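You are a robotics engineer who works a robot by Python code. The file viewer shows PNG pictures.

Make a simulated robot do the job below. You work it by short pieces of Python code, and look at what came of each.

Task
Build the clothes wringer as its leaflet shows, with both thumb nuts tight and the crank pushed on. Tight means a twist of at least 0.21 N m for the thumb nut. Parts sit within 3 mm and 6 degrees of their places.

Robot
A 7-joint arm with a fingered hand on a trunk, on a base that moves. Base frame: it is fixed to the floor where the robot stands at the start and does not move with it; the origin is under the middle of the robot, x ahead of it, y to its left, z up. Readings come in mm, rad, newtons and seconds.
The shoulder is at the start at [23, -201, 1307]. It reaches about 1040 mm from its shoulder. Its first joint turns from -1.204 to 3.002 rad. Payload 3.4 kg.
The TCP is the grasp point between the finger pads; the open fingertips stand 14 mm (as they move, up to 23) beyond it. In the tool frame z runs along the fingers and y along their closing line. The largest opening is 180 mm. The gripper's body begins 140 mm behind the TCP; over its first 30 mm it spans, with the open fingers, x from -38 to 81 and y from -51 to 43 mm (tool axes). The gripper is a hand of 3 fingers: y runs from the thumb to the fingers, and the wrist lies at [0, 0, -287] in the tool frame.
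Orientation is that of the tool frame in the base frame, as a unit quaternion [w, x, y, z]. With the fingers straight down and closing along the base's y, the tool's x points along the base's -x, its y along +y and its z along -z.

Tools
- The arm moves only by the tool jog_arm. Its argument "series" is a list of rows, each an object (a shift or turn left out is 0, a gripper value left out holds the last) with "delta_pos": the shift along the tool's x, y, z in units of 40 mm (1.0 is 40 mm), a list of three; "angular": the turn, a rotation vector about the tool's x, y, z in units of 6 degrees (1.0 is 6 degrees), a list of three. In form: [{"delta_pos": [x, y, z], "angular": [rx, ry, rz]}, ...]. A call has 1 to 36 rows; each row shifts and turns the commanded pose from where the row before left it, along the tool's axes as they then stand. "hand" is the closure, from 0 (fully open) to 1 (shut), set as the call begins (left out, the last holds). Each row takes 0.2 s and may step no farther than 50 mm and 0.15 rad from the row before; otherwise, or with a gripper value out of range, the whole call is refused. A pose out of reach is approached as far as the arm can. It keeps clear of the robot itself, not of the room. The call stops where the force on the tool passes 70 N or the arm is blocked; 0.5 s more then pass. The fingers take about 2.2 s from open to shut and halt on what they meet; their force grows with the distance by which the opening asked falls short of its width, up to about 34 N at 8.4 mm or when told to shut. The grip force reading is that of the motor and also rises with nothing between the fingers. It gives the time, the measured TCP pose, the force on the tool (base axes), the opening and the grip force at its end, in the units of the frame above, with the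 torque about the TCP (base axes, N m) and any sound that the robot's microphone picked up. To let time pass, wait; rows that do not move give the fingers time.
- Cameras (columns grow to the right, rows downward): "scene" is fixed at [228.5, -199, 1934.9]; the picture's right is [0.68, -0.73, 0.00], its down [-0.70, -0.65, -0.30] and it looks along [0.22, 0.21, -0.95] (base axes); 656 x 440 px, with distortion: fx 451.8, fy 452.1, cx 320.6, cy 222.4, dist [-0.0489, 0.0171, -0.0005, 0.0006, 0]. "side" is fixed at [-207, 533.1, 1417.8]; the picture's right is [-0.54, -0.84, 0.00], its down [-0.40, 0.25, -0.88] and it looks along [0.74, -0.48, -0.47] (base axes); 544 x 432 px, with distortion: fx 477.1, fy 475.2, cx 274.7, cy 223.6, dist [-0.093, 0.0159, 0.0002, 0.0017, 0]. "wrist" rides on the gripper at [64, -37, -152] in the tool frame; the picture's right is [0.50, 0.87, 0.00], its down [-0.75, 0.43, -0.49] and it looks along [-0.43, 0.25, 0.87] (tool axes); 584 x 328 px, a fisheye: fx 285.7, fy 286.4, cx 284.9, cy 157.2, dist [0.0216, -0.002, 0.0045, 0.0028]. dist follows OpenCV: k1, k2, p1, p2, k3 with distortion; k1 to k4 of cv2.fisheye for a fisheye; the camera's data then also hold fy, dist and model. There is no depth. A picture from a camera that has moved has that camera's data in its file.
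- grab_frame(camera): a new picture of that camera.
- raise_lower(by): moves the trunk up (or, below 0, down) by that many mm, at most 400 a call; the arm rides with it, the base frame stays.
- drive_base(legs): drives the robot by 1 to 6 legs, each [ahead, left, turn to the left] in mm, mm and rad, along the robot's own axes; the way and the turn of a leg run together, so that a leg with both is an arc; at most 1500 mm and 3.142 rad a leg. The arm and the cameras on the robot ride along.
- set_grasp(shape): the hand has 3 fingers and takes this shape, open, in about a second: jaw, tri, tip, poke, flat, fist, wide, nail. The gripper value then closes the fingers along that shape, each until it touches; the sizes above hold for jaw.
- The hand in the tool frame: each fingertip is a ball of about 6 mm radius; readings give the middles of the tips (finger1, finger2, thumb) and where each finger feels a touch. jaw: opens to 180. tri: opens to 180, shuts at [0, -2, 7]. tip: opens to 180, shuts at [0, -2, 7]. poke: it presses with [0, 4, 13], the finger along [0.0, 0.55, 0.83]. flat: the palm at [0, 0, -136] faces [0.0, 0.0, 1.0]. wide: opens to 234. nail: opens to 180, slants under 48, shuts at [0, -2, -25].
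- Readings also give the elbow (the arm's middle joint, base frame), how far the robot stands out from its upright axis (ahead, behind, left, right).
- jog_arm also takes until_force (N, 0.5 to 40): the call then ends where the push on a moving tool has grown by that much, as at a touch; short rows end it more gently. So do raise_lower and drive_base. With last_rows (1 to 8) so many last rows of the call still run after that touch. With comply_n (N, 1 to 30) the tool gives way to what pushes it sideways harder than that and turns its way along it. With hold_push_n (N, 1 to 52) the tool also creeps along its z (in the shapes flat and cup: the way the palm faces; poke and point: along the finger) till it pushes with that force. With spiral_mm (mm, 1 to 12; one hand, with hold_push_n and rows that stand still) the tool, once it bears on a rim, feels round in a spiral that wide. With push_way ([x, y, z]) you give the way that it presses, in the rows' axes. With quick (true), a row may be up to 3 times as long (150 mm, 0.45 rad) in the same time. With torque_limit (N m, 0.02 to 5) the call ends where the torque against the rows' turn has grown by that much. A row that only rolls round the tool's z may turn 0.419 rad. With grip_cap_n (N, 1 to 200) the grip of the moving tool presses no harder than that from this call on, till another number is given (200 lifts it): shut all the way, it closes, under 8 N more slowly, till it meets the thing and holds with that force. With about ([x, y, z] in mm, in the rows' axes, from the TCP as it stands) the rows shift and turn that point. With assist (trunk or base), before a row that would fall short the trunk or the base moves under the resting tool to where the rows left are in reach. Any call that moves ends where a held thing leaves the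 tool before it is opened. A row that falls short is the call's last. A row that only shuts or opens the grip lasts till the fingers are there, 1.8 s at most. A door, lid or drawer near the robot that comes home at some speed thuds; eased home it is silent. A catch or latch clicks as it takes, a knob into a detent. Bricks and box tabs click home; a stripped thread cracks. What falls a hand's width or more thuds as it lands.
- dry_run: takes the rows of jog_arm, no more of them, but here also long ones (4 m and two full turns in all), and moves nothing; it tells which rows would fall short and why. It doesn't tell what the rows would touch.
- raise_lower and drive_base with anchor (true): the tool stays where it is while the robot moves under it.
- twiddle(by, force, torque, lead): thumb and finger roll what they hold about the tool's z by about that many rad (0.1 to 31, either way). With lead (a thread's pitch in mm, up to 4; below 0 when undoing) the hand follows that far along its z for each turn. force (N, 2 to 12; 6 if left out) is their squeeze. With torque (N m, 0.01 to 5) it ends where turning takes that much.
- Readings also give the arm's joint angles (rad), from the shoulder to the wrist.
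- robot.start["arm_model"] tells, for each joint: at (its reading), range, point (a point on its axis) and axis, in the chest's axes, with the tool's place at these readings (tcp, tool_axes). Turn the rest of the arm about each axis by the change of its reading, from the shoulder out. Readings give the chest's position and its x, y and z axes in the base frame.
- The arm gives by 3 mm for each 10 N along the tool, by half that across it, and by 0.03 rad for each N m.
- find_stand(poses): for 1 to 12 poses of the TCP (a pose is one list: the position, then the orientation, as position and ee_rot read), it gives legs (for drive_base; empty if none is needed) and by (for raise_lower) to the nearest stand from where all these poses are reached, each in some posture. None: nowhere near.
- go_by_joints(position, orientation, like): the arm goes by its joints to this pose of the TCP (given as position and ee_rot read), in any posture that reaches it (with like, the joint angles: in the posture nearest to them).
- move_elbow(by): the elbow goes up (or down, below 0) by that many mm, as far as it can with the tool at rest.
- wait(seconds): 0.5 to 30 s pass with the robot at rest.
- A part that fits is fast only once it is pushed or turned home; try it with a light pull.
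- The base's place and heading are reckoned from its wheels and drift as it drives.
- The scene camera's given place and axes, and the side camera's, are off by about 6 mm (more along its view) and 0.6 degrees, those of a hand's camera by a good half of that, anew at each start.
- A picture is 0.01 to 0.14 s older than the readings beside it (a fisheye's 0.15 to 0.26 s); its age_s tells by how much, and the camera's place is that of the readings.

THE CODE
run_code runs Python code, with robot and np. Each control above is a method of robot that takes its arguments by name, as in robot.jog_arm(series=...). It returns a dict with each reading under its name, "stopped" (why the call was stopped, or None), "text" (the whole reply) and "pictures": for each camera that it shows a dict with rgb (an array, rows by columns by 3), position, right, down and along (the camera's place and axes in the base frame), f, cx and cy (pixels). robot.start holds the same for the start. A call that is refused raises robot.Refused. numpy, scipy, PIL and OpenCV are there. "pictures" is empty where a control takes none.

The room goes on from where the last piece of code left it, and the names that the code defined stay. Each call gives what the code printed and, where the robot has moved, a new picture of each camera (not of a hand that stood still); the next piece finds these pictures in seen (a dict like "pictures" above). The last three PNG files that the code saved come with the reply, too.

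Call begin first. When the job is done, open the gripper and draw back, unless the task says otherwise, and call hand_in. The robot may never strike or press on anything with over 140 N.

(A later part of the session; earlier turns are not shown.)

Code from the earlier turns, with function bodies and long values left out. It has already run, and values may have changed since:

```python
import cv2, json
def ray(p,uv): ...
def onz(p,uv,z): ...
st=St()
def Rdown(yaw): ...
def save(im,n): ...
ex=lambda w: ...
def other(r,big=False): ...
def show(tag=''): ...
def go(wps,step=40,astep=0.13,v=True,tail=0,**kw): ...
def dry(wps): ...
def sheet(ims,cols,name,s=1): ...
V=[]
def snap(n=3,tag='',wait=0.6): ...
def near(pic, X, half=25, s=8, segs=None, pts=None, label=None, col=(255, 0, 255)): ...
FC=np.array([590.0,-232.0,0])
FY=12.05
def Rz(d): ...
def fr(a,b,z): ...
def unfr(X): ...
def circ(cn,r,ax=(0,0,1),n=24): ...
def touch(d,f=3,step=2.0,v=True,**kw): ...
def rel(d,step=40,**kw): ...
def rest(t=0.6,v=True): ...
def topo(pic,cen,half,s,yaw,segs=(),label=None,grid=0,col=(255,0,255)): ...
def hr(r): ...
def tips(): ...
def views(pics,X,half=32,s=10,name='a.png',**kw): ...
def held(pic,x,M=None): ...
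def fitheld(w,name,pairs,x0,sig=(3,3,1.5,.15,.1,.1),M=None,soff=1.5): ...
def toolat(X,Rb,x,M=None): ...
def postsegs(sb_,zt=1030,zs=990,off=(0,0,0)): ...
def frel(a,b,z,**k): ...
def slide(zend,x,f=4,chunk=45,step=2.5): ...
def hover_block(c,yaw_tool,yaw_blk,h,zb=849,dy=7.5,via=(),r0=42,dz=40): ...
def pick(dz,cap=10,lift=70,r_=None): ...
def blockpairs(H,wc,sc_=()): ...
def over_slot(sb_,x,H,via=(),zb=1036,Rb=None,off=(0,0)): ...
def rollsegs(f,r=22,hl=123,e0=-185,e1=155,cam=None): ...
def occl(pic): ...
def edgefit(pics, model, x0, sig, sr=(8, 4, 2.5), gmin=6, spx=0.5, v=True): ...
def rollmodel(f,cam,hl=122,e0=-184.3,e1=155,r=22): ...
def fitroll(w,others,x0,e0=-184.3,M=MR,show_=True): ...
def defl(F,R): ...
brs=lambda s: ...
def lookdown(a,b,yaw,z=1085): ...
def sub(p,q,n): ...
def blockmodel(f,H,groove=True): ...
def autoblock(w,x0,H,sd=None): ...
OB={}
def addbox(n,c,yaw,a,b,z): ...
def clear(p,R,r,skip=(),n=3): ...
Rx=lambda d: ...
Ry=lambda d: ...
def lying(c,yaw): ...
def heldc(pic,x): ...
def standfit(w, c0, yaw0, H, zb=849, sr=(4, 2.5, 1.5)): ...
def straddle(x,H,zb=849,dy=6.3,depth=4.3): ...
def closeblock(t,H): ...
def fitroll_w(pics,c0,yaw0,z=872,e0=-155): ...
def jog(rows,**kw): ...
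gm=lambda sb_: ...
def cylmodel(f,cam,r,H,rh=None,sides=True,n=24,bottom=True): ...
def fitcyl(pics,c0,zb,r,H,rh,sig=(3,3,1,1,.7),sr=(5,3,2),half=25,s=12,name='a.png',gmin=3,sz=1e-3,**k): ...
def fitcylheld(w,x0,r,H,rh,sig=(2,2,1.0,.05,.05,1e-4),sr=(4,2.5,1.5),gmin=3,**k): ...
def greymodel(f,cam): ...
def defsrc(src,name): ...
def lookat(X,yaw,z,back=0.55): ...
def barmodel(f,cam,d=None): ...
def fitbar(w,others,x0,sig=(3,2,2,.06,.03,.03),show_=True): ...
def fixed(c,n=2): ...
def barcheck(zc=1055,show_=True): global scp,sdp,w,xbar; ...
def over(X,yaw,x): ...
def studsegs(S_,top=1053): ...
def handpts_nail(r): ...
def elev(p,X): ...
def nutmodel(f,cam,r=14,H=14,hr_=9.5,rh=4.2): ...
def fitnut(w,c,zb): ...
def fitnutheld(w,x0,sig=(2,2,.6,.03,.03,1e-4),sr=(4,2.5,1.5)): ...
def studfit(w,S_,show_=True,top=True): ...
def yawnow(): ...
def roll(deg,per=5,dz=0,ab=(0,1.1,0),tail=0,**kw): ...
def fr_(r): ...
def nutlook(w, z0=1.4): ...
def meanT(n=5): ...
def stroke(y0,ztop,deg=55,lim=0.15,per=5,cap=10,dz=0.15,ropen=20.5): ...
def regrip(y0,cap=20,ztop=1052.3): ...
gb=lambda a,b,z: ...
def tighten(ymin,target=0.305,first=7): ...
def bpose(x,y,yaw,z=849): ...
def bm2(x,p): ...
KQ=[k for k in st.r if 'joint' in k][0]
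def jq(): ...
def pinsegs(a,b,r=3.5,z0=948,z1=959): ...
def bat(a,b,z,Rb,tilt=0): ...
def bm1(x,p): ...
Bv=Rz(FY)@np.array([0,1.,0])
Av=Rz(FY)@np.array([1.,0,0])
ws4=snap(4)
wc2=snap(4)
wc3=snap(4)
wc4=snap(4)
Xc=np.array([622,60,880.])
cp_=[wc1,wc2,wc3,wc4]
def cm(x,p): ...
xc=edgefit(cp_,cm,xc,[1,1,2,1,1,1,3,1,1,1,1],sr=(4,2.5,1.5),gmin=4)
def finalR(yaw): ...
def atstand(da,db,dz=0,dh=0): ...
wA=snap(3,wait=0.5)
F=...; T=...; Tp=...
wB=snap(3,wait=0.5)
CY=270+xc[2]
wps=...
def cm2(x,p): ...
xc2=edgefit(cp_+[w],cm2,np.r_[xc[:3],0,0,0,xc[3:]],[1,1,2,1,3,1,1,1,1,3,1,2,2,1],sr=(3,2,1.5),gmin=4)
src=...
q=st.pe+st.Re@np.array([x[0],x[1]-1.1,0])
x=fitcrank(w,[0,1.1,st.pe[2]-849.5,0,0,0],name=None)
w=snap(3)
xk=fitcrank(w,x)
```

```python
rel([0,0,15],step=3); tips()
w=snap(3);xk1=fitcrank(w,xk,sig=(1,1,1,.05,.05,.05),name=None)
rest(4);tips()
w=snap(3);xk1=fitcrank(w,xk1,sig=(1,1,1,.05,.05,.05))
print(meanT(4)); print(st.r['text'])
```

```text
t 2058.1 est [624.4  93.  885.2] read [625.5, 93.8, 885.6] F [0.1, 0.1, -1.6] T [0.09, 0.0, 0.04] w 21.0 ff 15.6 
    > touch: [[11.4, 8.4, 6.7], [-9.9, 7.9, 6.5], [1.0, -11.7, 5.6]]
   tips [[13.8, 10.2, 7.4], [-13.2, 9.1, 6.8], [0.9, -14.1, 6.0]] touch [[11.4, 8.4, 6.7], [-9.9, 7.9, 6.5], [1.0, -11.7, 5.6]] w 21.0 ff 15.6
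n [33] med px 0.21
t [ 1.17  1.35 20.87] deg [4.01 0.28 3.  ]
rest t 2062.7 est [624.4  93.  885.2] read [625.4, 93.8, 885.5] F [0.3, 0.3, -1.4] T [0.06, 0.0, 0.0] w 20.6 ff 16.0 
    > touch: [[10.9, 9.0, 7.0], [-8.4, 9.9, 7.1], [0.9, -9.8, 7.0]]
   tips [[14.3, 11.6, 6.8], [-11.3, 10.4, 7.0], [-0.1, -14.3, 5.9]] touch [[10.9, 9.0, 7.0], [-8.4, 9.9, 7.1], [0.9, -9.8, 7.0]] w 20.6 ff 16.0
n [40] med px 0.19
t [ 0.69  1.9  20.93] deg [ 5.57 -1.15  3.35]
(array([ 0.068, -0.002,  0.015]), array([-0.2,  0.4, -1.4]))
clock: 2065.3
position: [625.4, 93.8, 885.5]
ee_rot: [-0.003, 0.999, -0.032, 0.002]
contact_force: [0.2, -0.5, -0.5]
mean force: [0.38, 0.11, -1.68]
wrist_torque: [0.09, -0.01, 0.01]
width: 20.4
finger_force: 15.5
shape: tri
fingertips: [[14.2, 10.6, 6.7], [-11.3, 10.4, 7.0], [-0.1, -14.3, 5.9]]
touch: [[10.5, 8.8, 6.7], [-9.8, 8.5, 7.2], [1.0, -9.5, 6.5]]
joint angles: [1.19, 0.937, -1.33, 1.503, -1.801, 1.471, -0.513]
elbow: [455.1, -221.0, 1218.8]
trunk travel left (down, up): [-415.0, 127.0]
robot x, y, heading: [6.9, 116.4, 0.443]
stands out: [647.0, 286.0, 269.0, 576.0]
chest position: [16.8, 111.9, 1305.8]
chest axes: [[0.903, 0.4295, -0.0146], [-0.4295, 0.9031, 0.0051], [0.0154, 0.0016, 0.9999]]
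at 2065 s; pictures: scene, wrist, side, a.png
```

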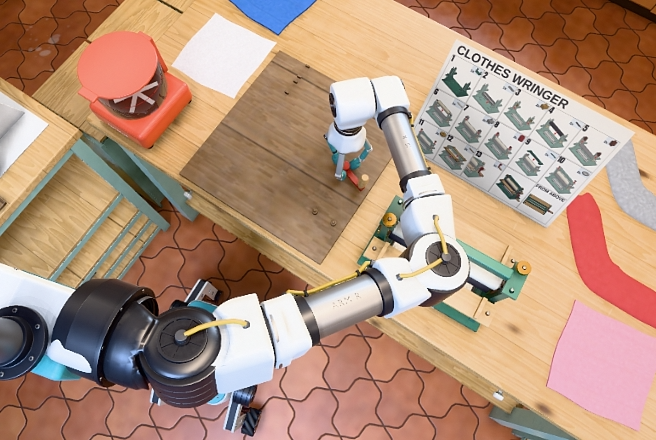

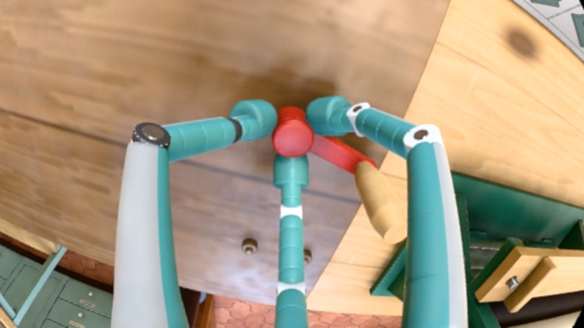

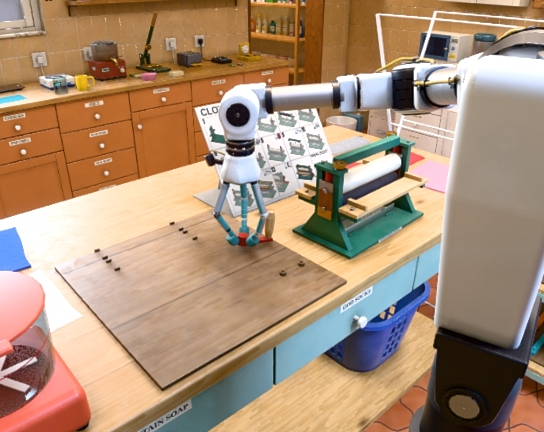

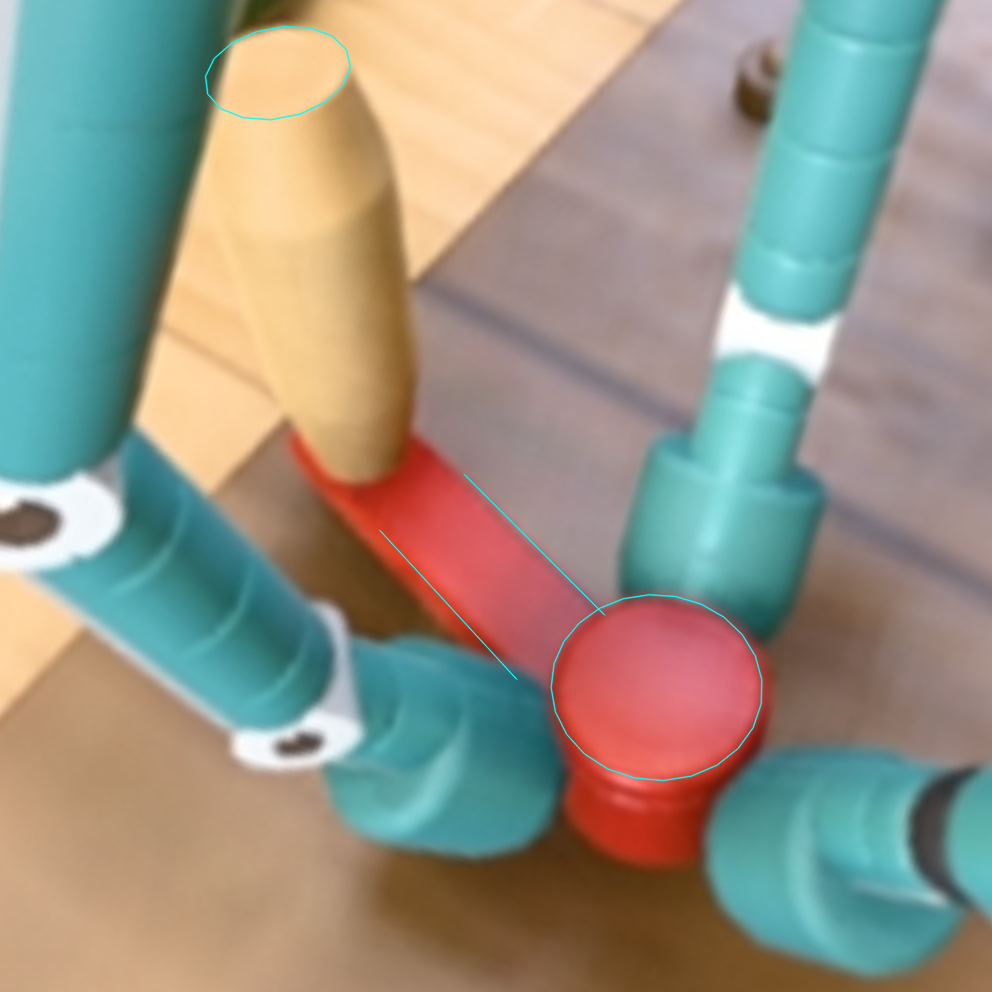

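```python
w1_=snap(3); rest(10); tips(); w2_=snap(3)
xk2=fitcrank(w1_,xk1,sig=(1,1,1,.05,.05,.05),name=None);xk2=fitcrank(w2_,xk2,sig=(1,1,1,.05,.05,.05),name=None)
c_=st.pe+st.Re@np.array([0,35,-10.])
sdp=fixed('side',5)
sheet([near(p_,c_,58,6) for p_ in (w1_,w2_)]+[near(sdp,c_,58,6)],3,'a.png')
```

```text
rest t 2075.9 est [624.4  93.  885.2] read [625.4, 93.8, 885.5] F [-0.6, -0.7, -1.0] T [0.07, -0.02, 0.02] w 19.9 ff 16.2 
    > touch: [[11.0, 9.1, 7.3], [-9.2, 8.6, 7.0], [0.5, -10.8, 6.5]]
   tips [[14.4, 10.2, 7.0], [-11.3, 10.4, 7.0], [0.2, -14.7, 7.0]] touch [[11.0, 9.1, 7.3], [-9.2, 8.6, 7.0], [0.5, -10.8, 6.5]] w 19.9 ff 16.2
n [40] med px 0.23
t [ 0.45  2.15 21.15] deg [ 4.88 -1.41  3.36]
n [39] med px 0.21
t [ 0.7   2.3  21.24] deg [ 3.96 -1.44  2.91]
at 2076 s; pictures: scene, wrist, side
```

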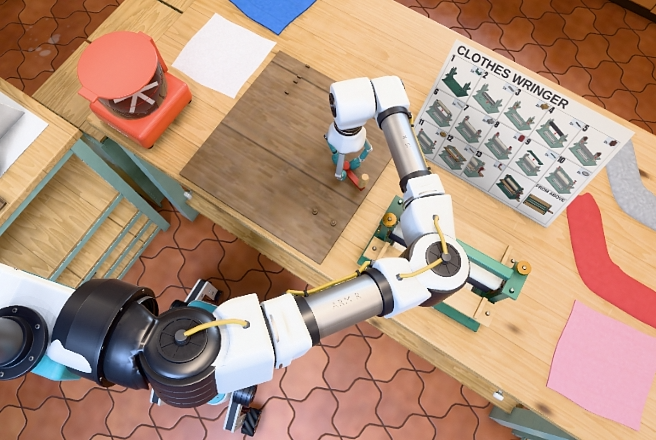

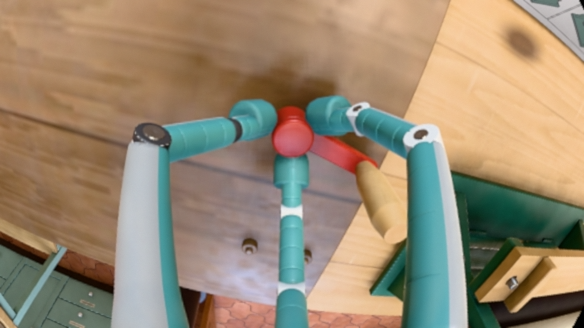

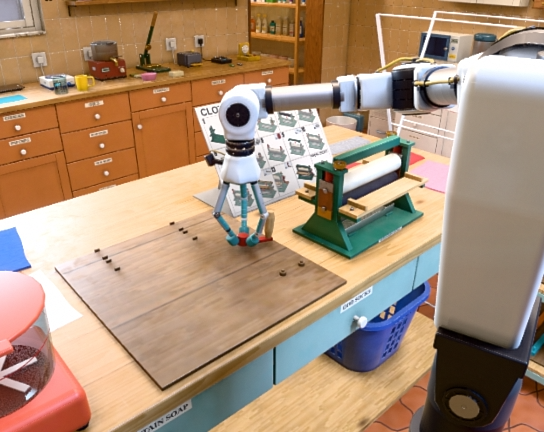

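```python
B0=np.r_[st.r['robot x, y, heading'][:2],0];H0=np.degrees(st.r['robot x, y, heading'][2])
def foot(c): return [c+Rz(H0)@np.array([a,b,0.]) for a,b in ((290,270),(290,-270),(-290,-270),(-290,270),(290,270))]
sg=[sub(*f_,8) for c in (B0,B0-Bv*430) for f_ in zip(foot(c)[:-1],foot(c)[1:])]
cen=np.array([150,-300,0.])
scp=fixed('scene',3)
ims=[topo(p_,cen,(800,600),0.47,12,sg,col=(0,255,0)) for p_ in (scp,ws4,wB,V[-60])]
sheet(ims,2,'b.png')
```

```text
at 2076 s; pictures: b.png
```

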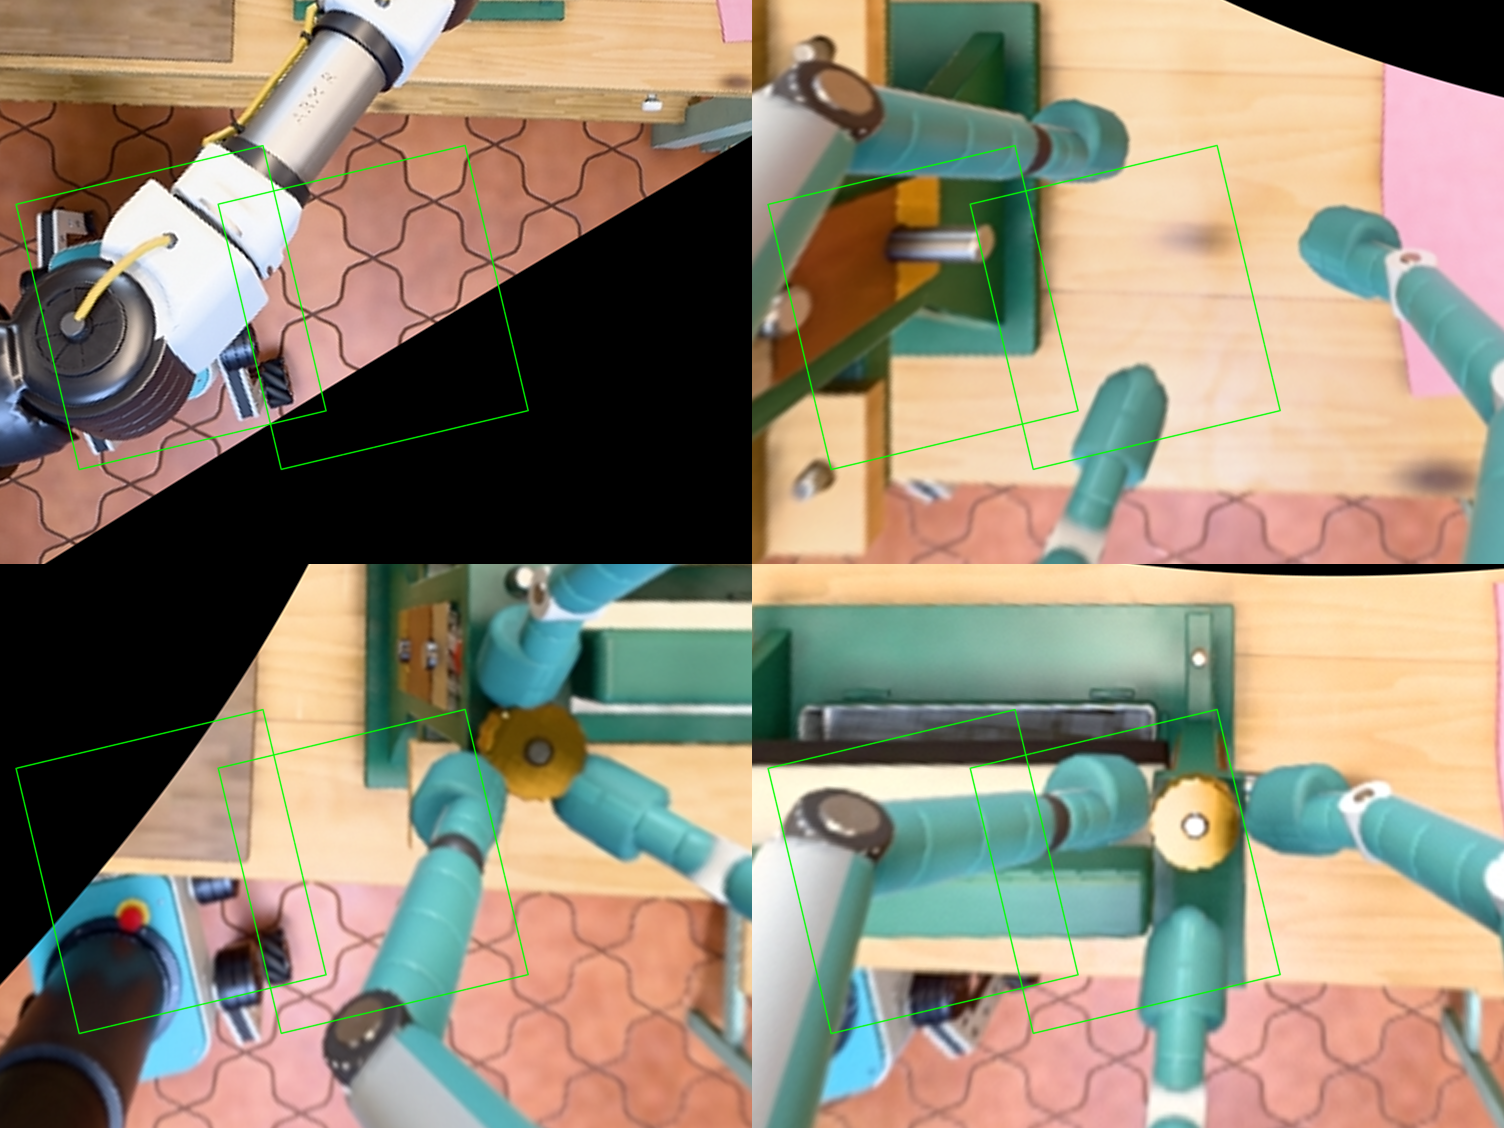

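```python
go([(st.pe+[0,0,120],st.Re),(fr(60,300,1150),st.Re)],step=15); tips(); jq()
leg=Rz(H0).T@(-Bv*430);print(leg)
```

```text
 t 2080.8 est [ 585.4   74.1 1149.8] read [584.4, 74.4, 1149.5] F [0.0, 0.3, -1.3] T [0.07, -0.03, 0.01] w 19.9 ff 16.1 
    > touch: [[11.0, 9.0, 7.1], [-9.4, 8.6, 6.4], [1.2, -11.2, 7.6]]
   tips [[14.4, 10.2, 7.0], [-11.3, 10.4, 7.0], [0.2, -14.7, 7.0]] touch [[11.0, 9.0, 7.1], [-9.4, 8.6, 6.4], [1.2, -11.2, 7.6]] w 19.9 ff 16.1
   q [ 1.55  1.01 -1.24  1.66 -1.56  1.88 -0.41] elbow [453.5, -238.1, 1333.9] chest z 1328.7
[ -99.155 -418.412    0.   ]
at 2081 s; pictures: scene, wrist, side
```

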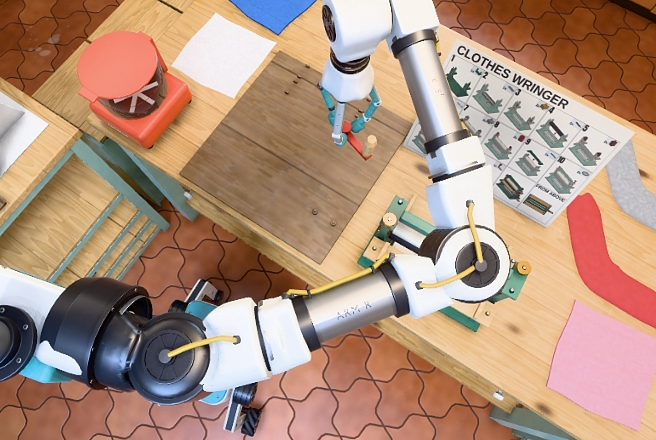

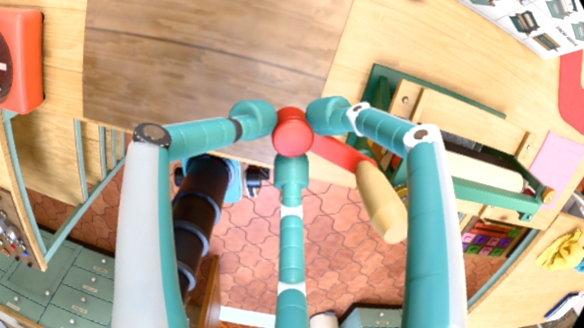

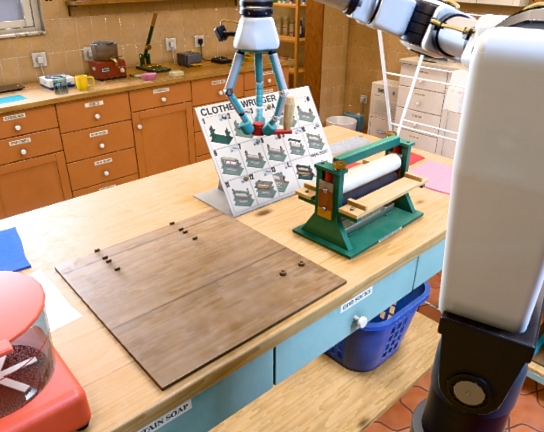

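```python
wk0=snap(3);sdk0=fixed('side',5);sck0=fixed('scene',5)
r=robot.drive_base(legs=[[float(leg[0]),float(leg[1]),0.0]]); other(r,big=True); show(); print(r['stopped'],r['robot x, y, heading'],[l for l in r['text'].split('\n') if 'sound' in l or 'heard' in l]); tips(); jq()
w=snap(4)
def featsegs(F):
    S=[]
    for a_,b_ in((66,137.7),(66,-138.3),(-66,137.7),(-66,-138.3)): S.append(circ(F(a_,b_,959.5),3.6,n=12))
    for a_,b_ in((24.5,137.7),(24.5,-138.3),(-24.5,137.7),(-24.5,-138.3)): S.append(circ(F(a_,b_,1053 if a_*b_<0 else 1040),3.2,n=12))
    for a_,b_ in((24.5,-138.3),(-24.5,137.7)): S.append(circ(F(a_,b_,1052.3),13.85,n=24))
    return S
save(topo(w,fr(0,0,1000),(230,130),3.2,FY,featsegs(fr)),'a.png')
```

```text
!! position jump [  92.7 -422.3   -0.8]
 t 2085.1 est [ 677.6 -347.  1149.2] read [677.9, -348.4, 1149.2] F [-0.8, 0.4, -1.3] T [0.06, -0.03, 0.02] w 20.3 ff 16.0 
    > touch: [[11.2, 9.2, 7.8], [-9.1, 8.3, 6.7], [0.5, -11.1, 6.8]]
None [101.2, -303.3, 0.444] []
   tips [[14.1, 10.7, 6.9], [-11.3, 10.4, 7.0], [0.4, -14.0, 5.8]] touch [[11.2, 9.2, 7.8], [-9.1, 8.3, 6.7], [0.5, -11.1, 6.8]] w 20.3 ff 16.0
   q [ 1.56  1.   -1.24  1.67 -1.56  1.88 -0.4 ] elbow [547.6, -657.4, 1336.9] chest z 1326.1
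at 2086 s; pictures: scene, wrist, side, a.png
```

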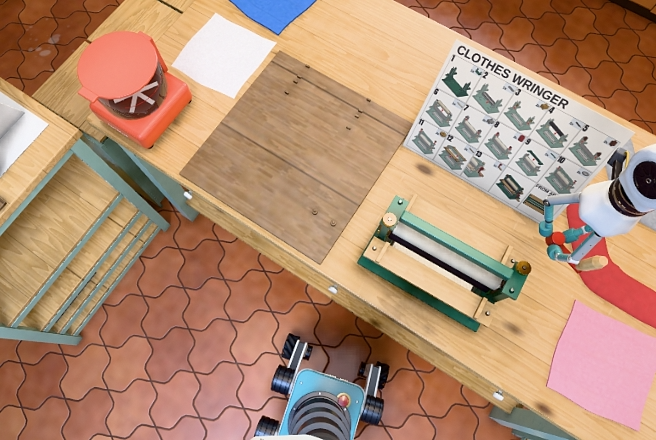

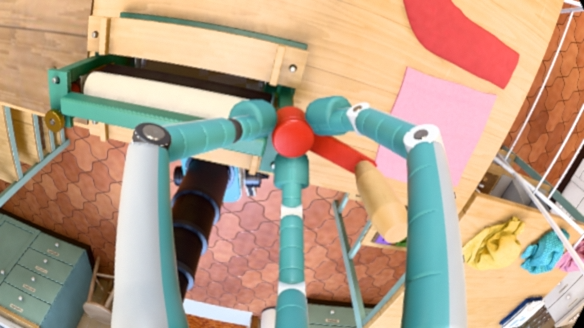

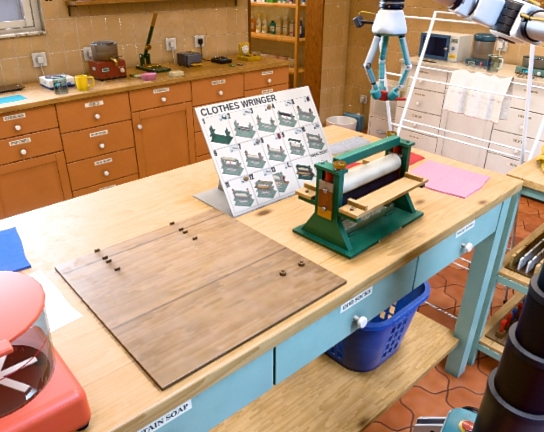

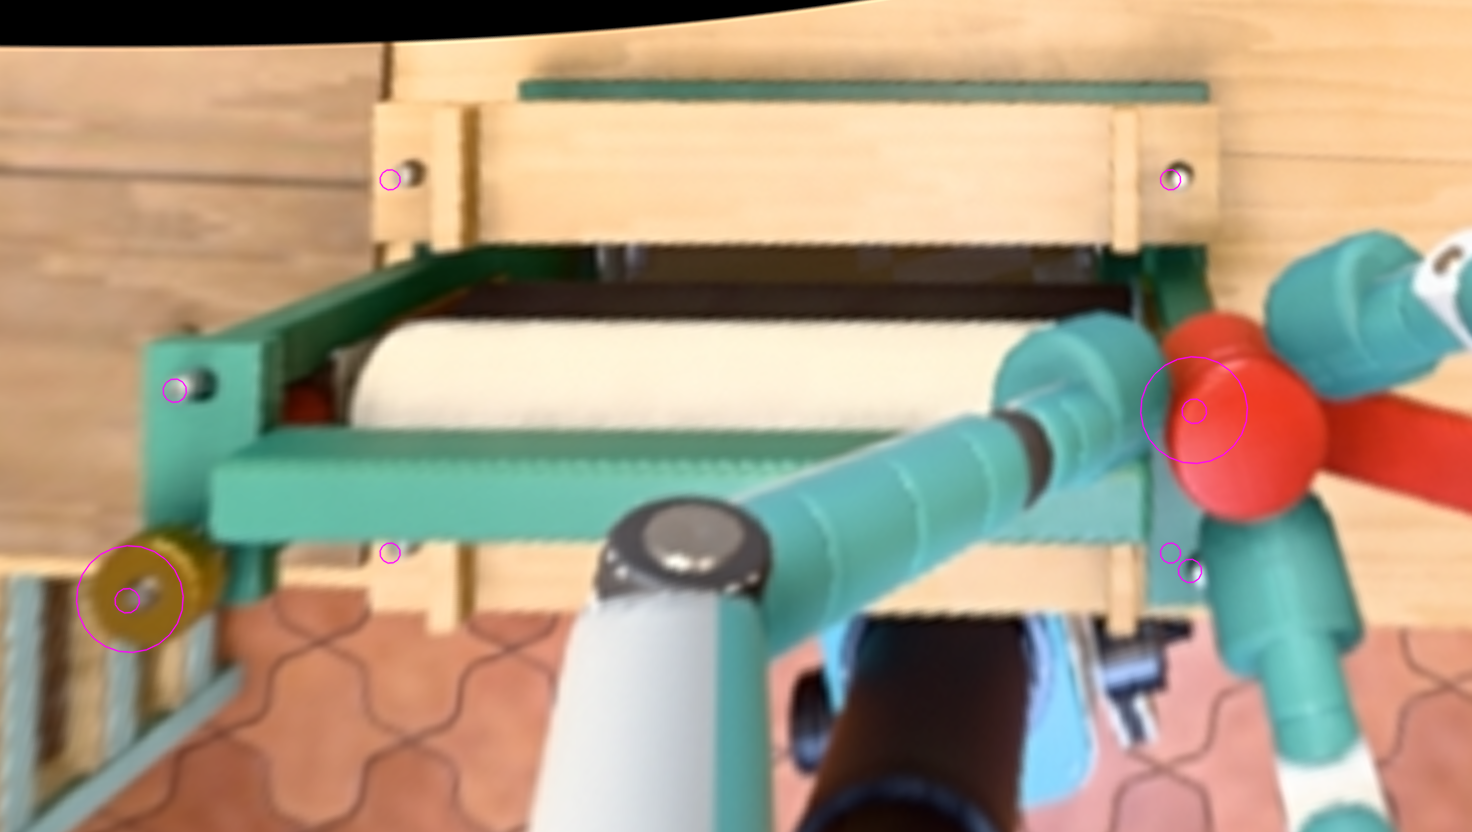

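```python
wd1=w
sdp=fixed('side',4)
for u in [(523,181),(400,131)]: print('table corner',unfr(onz(sdp,np.array(u,float),839)))
go([(fr(60,-260,1120),st.Re)],step=15); wd2=snap(4); jq()
sheet([cv2.resize(wd1['rgb'][:,380:],None,fx=3,fy=3,interpolation=cv2.INTER_CUBIC),cv2.resize(wd2['rgb'][:,380:],None,fx=3,fy=3,interpolation=cv2.INTER_CUBIC)],2,'b.png')
save(cv2.resize(sdp['rgb'][:260,340:],None,fx=4,fy=4,interpolation=cv2.INTER_CUBIC),'c.png')
```

```text
table corner [-185.747 -626.537  839.   ]
table corner [ 387.596 -799.931  839.   ]
 t 2088.3 est [ 701.7 -473.9 1120.3] read [700.1, -473.9, 1120.5] F [-0.4, 0.5, -1.2] T [0.09, -0.01, -0.01] w 20.3 ff 15.9 
    > touch: [[11.7, 8.9, 7.0], [-9.0, 9.5, 6.7], [1.5, -9.8, 7.1]]
   q [ 1.5   1.28 -1.25  1.67 -1.58  1.82 -0.68] elbow [487.7, -743.1, 1325.9] chest z 1326.4
at 2089 s; pictures: scene, wrist, side, b.png, c.png
```

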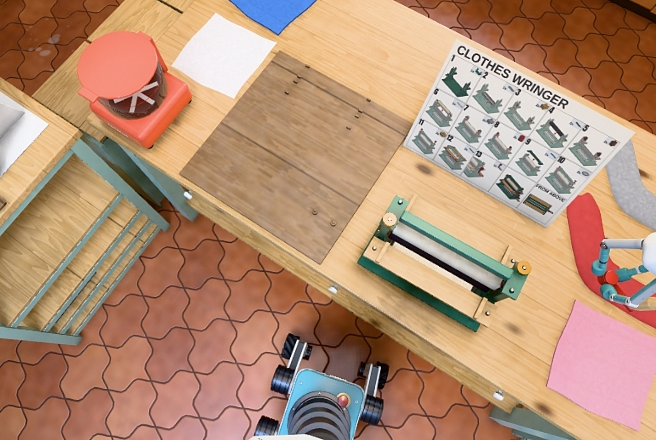

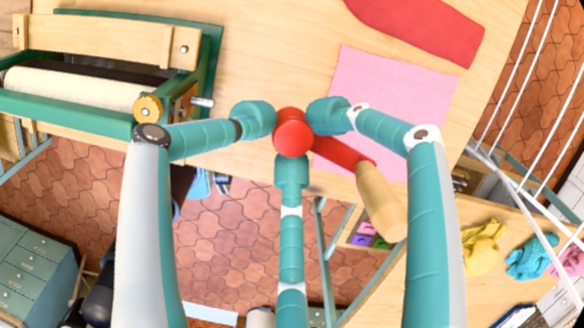

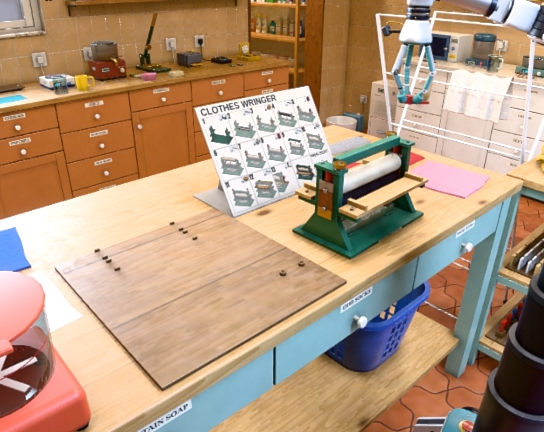

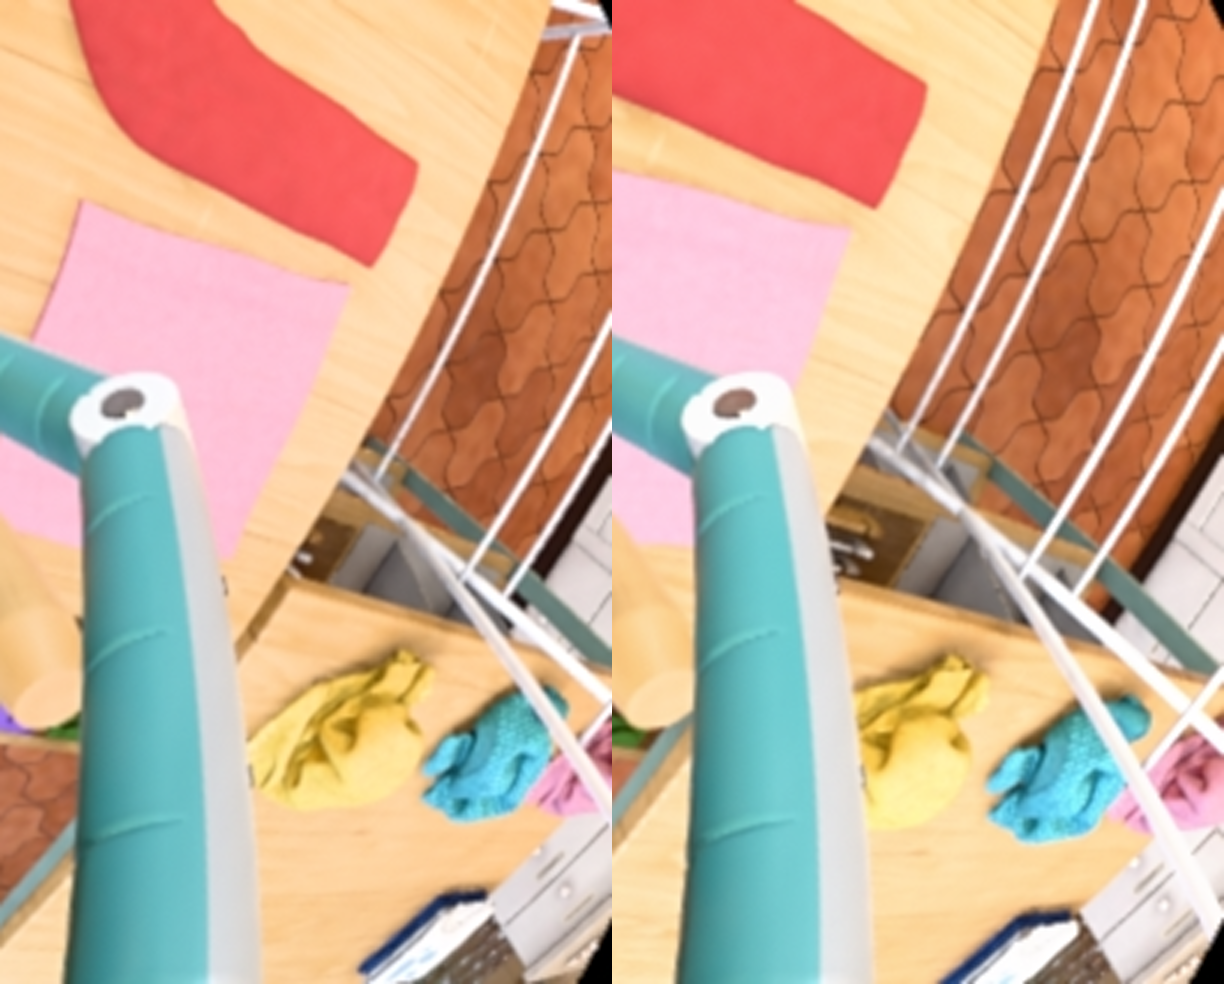

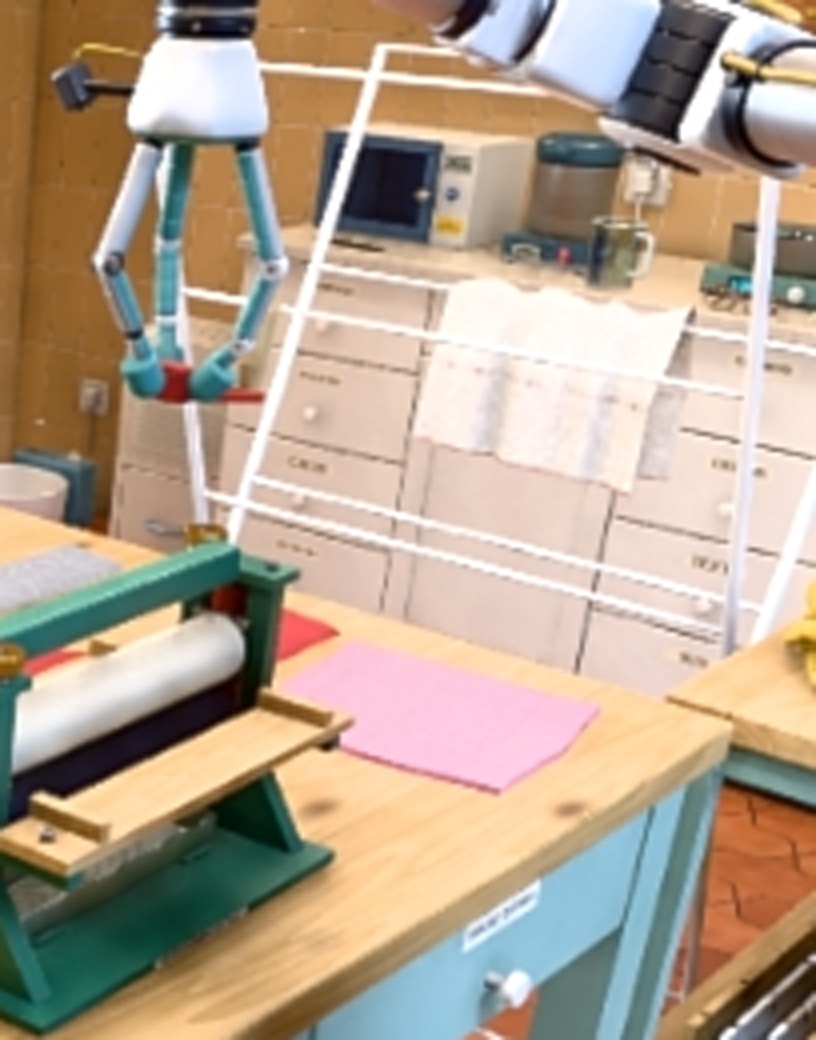

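```python
for u1,u2 in (((462,578),(1025,573)),((380,478),(940,465)),((510,592),(1075,592))):
    rays=[(p_['position'],ray(p_,np.array([u[0]/3+380-o,u[1]/3]))) for p_,u,o in ((wd1,u1,0),(wd2,u2,204))]
    rays=[(o,np.ravel(d)/np.linalg.norm(d)) for o,d in rays];X_,e_=meet(rays);print(unfr(X_).round(),e_)
FC0=FC.copy();FY0=FY
def regF(x):
    R=Rz(FY0+x[2]);o=FC0+Rz(FY0)@np.array([x[0],x[1],x[3]]);return lambda a,b,z:o+R@np.array([a,b,z],float)
def regmodel(x,p):
    F=regF(x);S=[]
    for a_,b_ in((24.5,-138.3),(-24.5,137.7)): S.append(circ(F(a_,b_,1052.3),13.85,n=24))
    S+=[sub(F(91.1,-140,956),F(91.1,140,956),30),sub(F(40.9,-105,956),F(40.9,105,956),20)]
    for sb_ in(-1,1): S.append(sub(F(45,sb_*151.3-0.3,956),F(88,sb_*151.3-0.3,956),8));S.append(circ(F(66,sb_*138-0.3,956),4.45,n=12))
    S+=[sub(F(-11,-110,1051),F(-11,110,1051),20),sub(F(11,-110,1051),F(11,110,1051),20)]
    return S
xr_=edgefit([wd1,wd2],regmodel,[1,-4,0,0],[3,3,.5,1],sr=(5,3,2,1.5),gmin=4);print(xr_)
F2=regF(xr_)
save(np.vstack([topo(p_,fr(0,-30,1000),(230,100),3.2,FY,regmodel(xr_,p_)+shaftsegs([0.1,937.7,-182.5,6],p_,F2)) for p_ in (wd1,wd2)]),'a.png')
```

```text
[ -87. -937.  801.] [0.34, 0.34]
[ -75. -964.  611.] [0.88, 0.88]
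[ -55. -904.  878.] [1.72, 1.72]
n [128, 121] med px 0.27
[ 1.865 -3.72  -0.094  2.187]
at 2089 s; pictures: a.png
```

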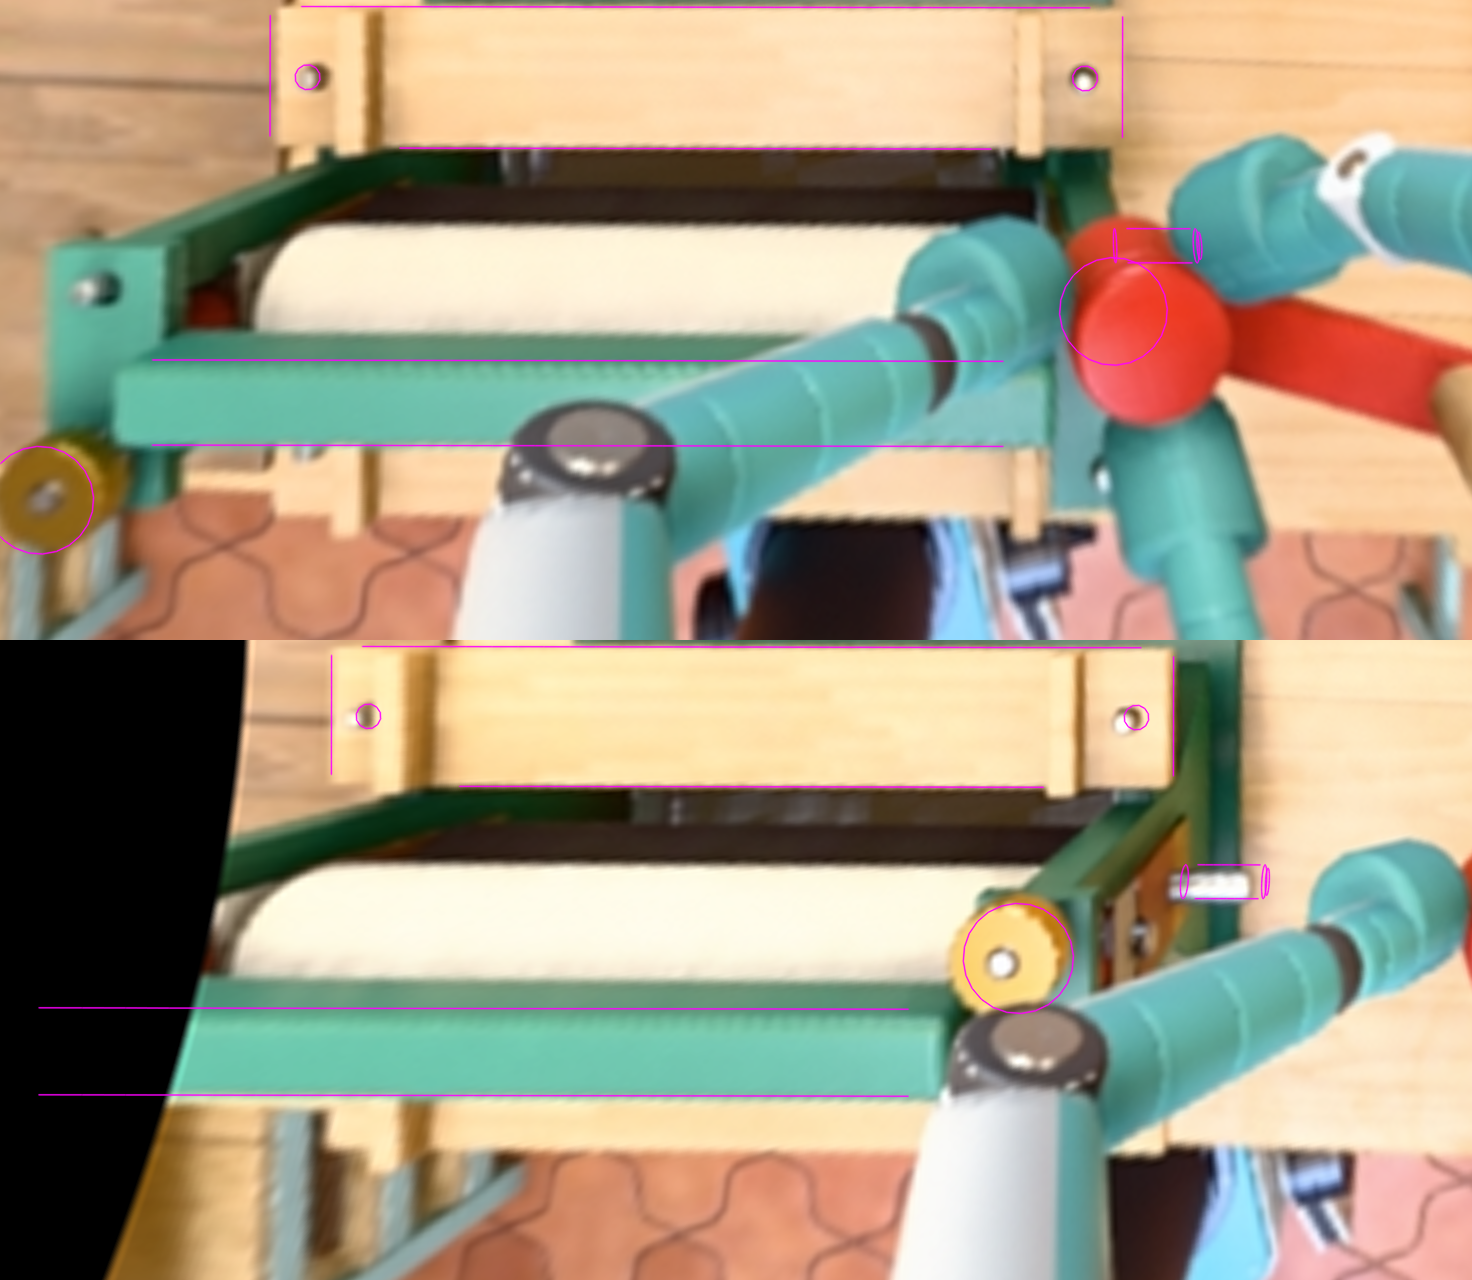

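```python
go([(fr(20,-270,1120),Rdown(FY+180))],step=15)
r=robot.raise_lower(by=-100.0); other(r,big=False); show(); jq()
RH=ex(Av*np.radians(90))@Rdown(FY+180);print(RH.round(2))
wps=[(fr(10,-262,1020-70*t),ex(Av*np.radians(90*t))@Rdown(FY+180)) for t in (0.25,0.5,0.75,1)]
print(dry(wps+[(fr(0,-230,937.6),RH),(fr(0,-182,937.6),RH)]))
for p_,R_ in wps: print(clear(p_,R_,17))
```

```text
t 2090.1 est [ 665.8 -490.9 1119.6] read [665.6, -488.5, 1118.8] F [-0.4, 0.8, -1.5] T [0.08, 0.03, 0.03] w 20.3 ff 15.7 
    > touch: [[9.9, 8.7, 7.6], [-9.2, 9.7, 6.7], [0.3, -9.6, 7.1]]
   !! position jump [ -0.3   0.5 -97.8]
 t 2092.0 est [ 665.5 -490.4 1022.4] read [665.5, -490.4, 1021.8] F [0.0, -0.3, -1.3] T [0.08, 0.03, -0.03] w 20.3 ff 16.3 
    > touch: [[11.2, 9.5, 7.5], [-9.1, 9.5, 7.0], [0.6, -10.7, 6.9]]
   q [ 1.14  1.34 -0.76  1.83 -1.6   1.93 -0.91] elbow [475.0, -758.4, 1189.5] chest z 1218.4
[[ 0.98  0.   -0.21]
 [ 0.21  0.    0.98]
 [ 0.   -1.    0.  ]]
every row is in reach
fingertips at the last pose, as now bent (base frame): [[640.0, -399.0, 925.0], [615.0, -405.0, 926.0], [627.0, -403.0, 950.0]]
[(76.2, 'nutR', 75), (78.4, 'barR', 72), (78.4, 'shaft', 60)]
[(72.6, 'shaft', 60), (92.0, 'barR', 62), (93.0, 'posts-1', 60)]
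[(69.6, 'shaft', 60), (97.0, 'posts-1', 60), (97.5, 'board1', 60)]
[(44.7, 'table', 128), (66.0, 'shaft', 30), (99.4, 'board1', 0)]
at 2092 s; pictures: scene, wrist, side
```

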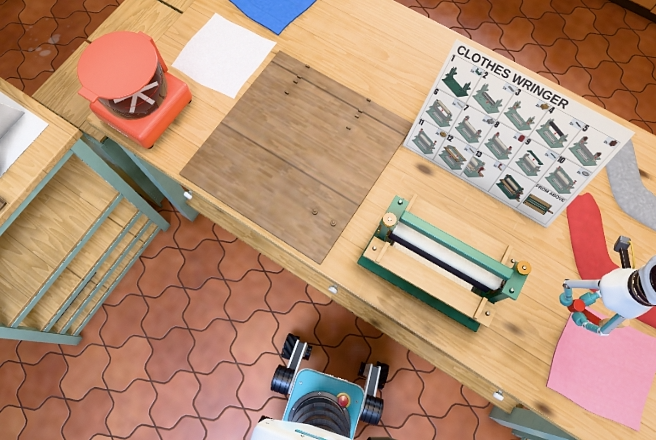

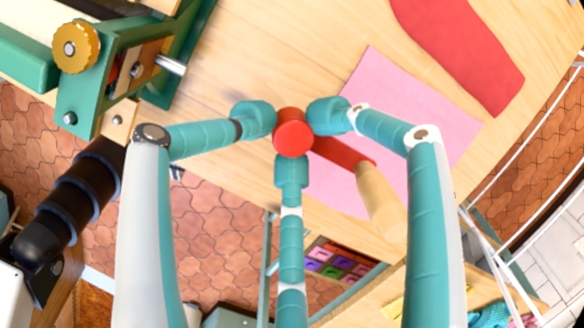

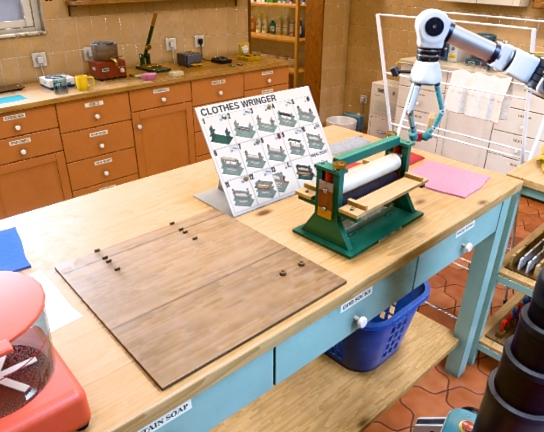

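```python
src='''
def axesq(q,r=None):
    r=st.r if r is None else r
    A=np.array(AM['axis']);R=np.eye(3);o=[]
    for i in range(7):
        o.append(R@A[i]);R=R@ex(A[i]/np.linalg.norm(A[i])*(q[i]-AM['at'][i]))
    return np.array(o)@np.array(r[KC[1]])
def wristinfo(q):
    a,B,J=fkq(q);A=axesq(q);blk=J[5]-66*A[5]
    print('   q',np.round(q,2),'ax6',A[5].round(2),'wrist',unfr(J[5]).round(),'forearm end',unfr(blk).round(),'elbow',unfr(J[3]).round())
'''
defsrc(src,'axesq')
q=np.array(st.r[KQ]);wristinfo(q)
for p_,R_ in wps+[(fr(0,-230,937.6),RH),(fr(0,-182,937.6),RH)]:
    q,e=ikq(p_,R_,q,wq=0.3,mar=0.05);wristinfo(q)
```

```text
q [ 1.14  1.34 -0.76  1.83 -1.6   1.93 -0.91] ax6 [-0.77  0.64 -0.01] wrist [  16. -260. 1312.] forearm end [  57. -312. 1312.] elbow [-224. -492. 1188.]
   q [ 1.04  1.62 -0.94  1.75 -1.17  1.47 -1.21] ax6 [-0.52  0.77  0.36] wrist [  10. -372. 1268.] forearm end [  33. -429. 1244.] elbow [-309. -528. 1230.]
   q [ 0.99  1.71 -1.23  1.64 -0.68  1.25 -1.67] ax6 [-0.05  0.71  0.7 ] wrist [  10. -465. 1188.] forearm end [   3. -511. 1142.] elbow [-338. -535. 1241.]
   q [ 0.89  1.65 -1.44  1.5  -0.19  1.32 -2.12] ax6 [0.44 0.43 0.79] wrist [  10. -527. 1077.] forearm end [ -24. -549. 1025.] elbow [-322. -532. 1221.]
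   q [ 0.73  1.47 -1.52  1.31  0.17  1.57 -2.4 ] ax6 [0.72 0.15 0.67] wrist [  10. -549.  950.] forearm end [ -39. -549.  906.] elbow [-282. -516. 1164.]
   q [ 0.71  1.48 -1.53  1.42  0.17  1.48 -2.44] ax6 [0.75 0.16 0.64] wrist [   0. -517.  938.] forearm end [ -51. -517.  895.] elbow [-284. -517. 1165.]
   q [ 0.72  1.47 -1.52  1.54  0.17  1.35 -2.45] ax6 [0.75 0.16 0.64] wrist [   0. -469.  938.] forearm end [ -51. -469.  895.] elbow [-282. -516. 1163.]
at 2092 s; pictures: none, as the robot has not moved
```

```python
sdp=fixed('side',4)
q=np.array(st.r[KQ]);a,B,J=fkq(q);A=axesq(q);dJ=st.pe-a
Wc=J[5]+dJ
sg=[circ(Wc+A[5]*o,r_,A[5],24) for o,r_ in ((45,45),(-30,45),(-105,45))]+[np.array([Wc-66*A[5],Wc-66*A[5]-A[4]*300])]
save(near(sdp,Wc-40*A[5],(170,110),4,segs=sg),'a.png')
keep=st.r;r_now=dict(st.r)
for da,db,dz in ((0,0,0),(0,0,100),(0,0,200),(0,-80,100),(0,-80,200),(60,-80,150)):
    st.r=atstand(da,db,dz)
    for b_ in (-230,):
        best=[]
        for m_,q_,e_ in postures(fr(0,b_,937.6),ex(-Av*np.radians(4))@RH,30,mar=0.15):
            if q_[5]>0 and q_[6]<0:
                a,B,J=fkq(q_);A=axesq(q_);best.append(((J[5]-66*A[5])[2],m_,q_))
        best.sort(key=lambda t:-t[0]);print(da,db,dz,len(best))
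        for z_,m_,q_ in best[:2]: wristinfo(q_)
st.r=keep
```

```text
0 0 0 5
   q [ 1.57  1.5  -2.42  1.46  0.19  1.43 -2.47] ax6 [0.75 0.21 0.62] wrist [   0. -516.  958.] forearm end [ -51. -519.  917.] elbow [-279. -518. 1191.]
   q [ 1.19  1.51 -2.01  1.46  0.16  1.43 -2.44] ax6 [0.74 0.2  0.65] wrist [   0. -516.  958.] forearm end [ -50. -519.  915.] elbow [-285. -519. 1184.]
0 0 100 6
   q [ 0.12  1.2  -0.77  1.14 -0.16  1.52 -2.34] ax6 [0.67 0.19 0.72] wrist [   0. -516.  958.] forearm end [ -46. -520.  910.] elbow [-299. -490. 1159.]
   q [ 0.06  1.15 -0.63  1.12 -0.24  1.53 -2.28] ax6 [0.63 0.19 0.75] wrist [   0. -516.  958.] forearm end [ -43. -520.  908.] elbow [-308. -485. 1145.]
0 0 200 12
   q [ 0.88  1.03 -2.25  0.88  0.54  1.67 -2.8 ] ax6 [0.92 0.22 0.34] wrist [   0. -516.  958.] forearm end [ -62. -518.  935.] elbow [-196. -432. 1254.]
   q [ 0.86  1.03 -2.22  0.87  0.52  1.67 -2.79] ax6 [0.91 0.22 0.35] wrist [   0. -516.  958.] forearm end [ -62. -518.  935.] elbow [-199. -433. 1253.]
0 -80 100 6
   q [ 1.32  1.26 -2.42  1.47  0.42  1.31 -2.74] ax6 [0.9  0.22 0.39] wrist [   0. -516.  958.] forearm end [ -61. -518.  932.] elbow [-209. -559. 1254.]
   q [ 1.01  1.3  -2.01  1.44  0.28  1.28 -2.64] ax6 [0.85 0.22 0.48] wrist [   0. -516.  958.] forearm end [ -58. -519.  926.] elbow [-234. -568. 1233.]
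0 -80 200 10
   q [ 0.76  1.08 -1.89  1.11  0.33  1.41 -2.73] ax6 [0.89 0.22 0.4 ] wrist [   0. -516.  958.] forearm end [ -60. -518.  931.] elbow [-214. -524. 1253.]
   q [ 0.44  1.05 -1.33  1.04  0.03  1.4  -2.55] ax6 [0.81 0.21 0.55] wrist [   0. -516.  958.] forearm end [ -55. -519.  921.] elbow [-253. -526. 1218.]
60 -80 150 6
   q [ 0.13  1.24 -1.05  1.41 -0.01  1.26 -2.57] ax6 [0.81 0.21 0.54] wrist [   0. -516.  958.] forearm end [ -55. -519.  922.] elbow [-244. -576. 1219.]
   q [-0.14  1.09 -0.56  1.35 -0.29  1.31 -2.37] ax6 [0.69 0.2  0.7 ] wrist [   0. -516.  958.] forearm end [ -47. -520.  912.] elbow [-287. -563. 1172.]
at 2092 s; pictures: a.png
```

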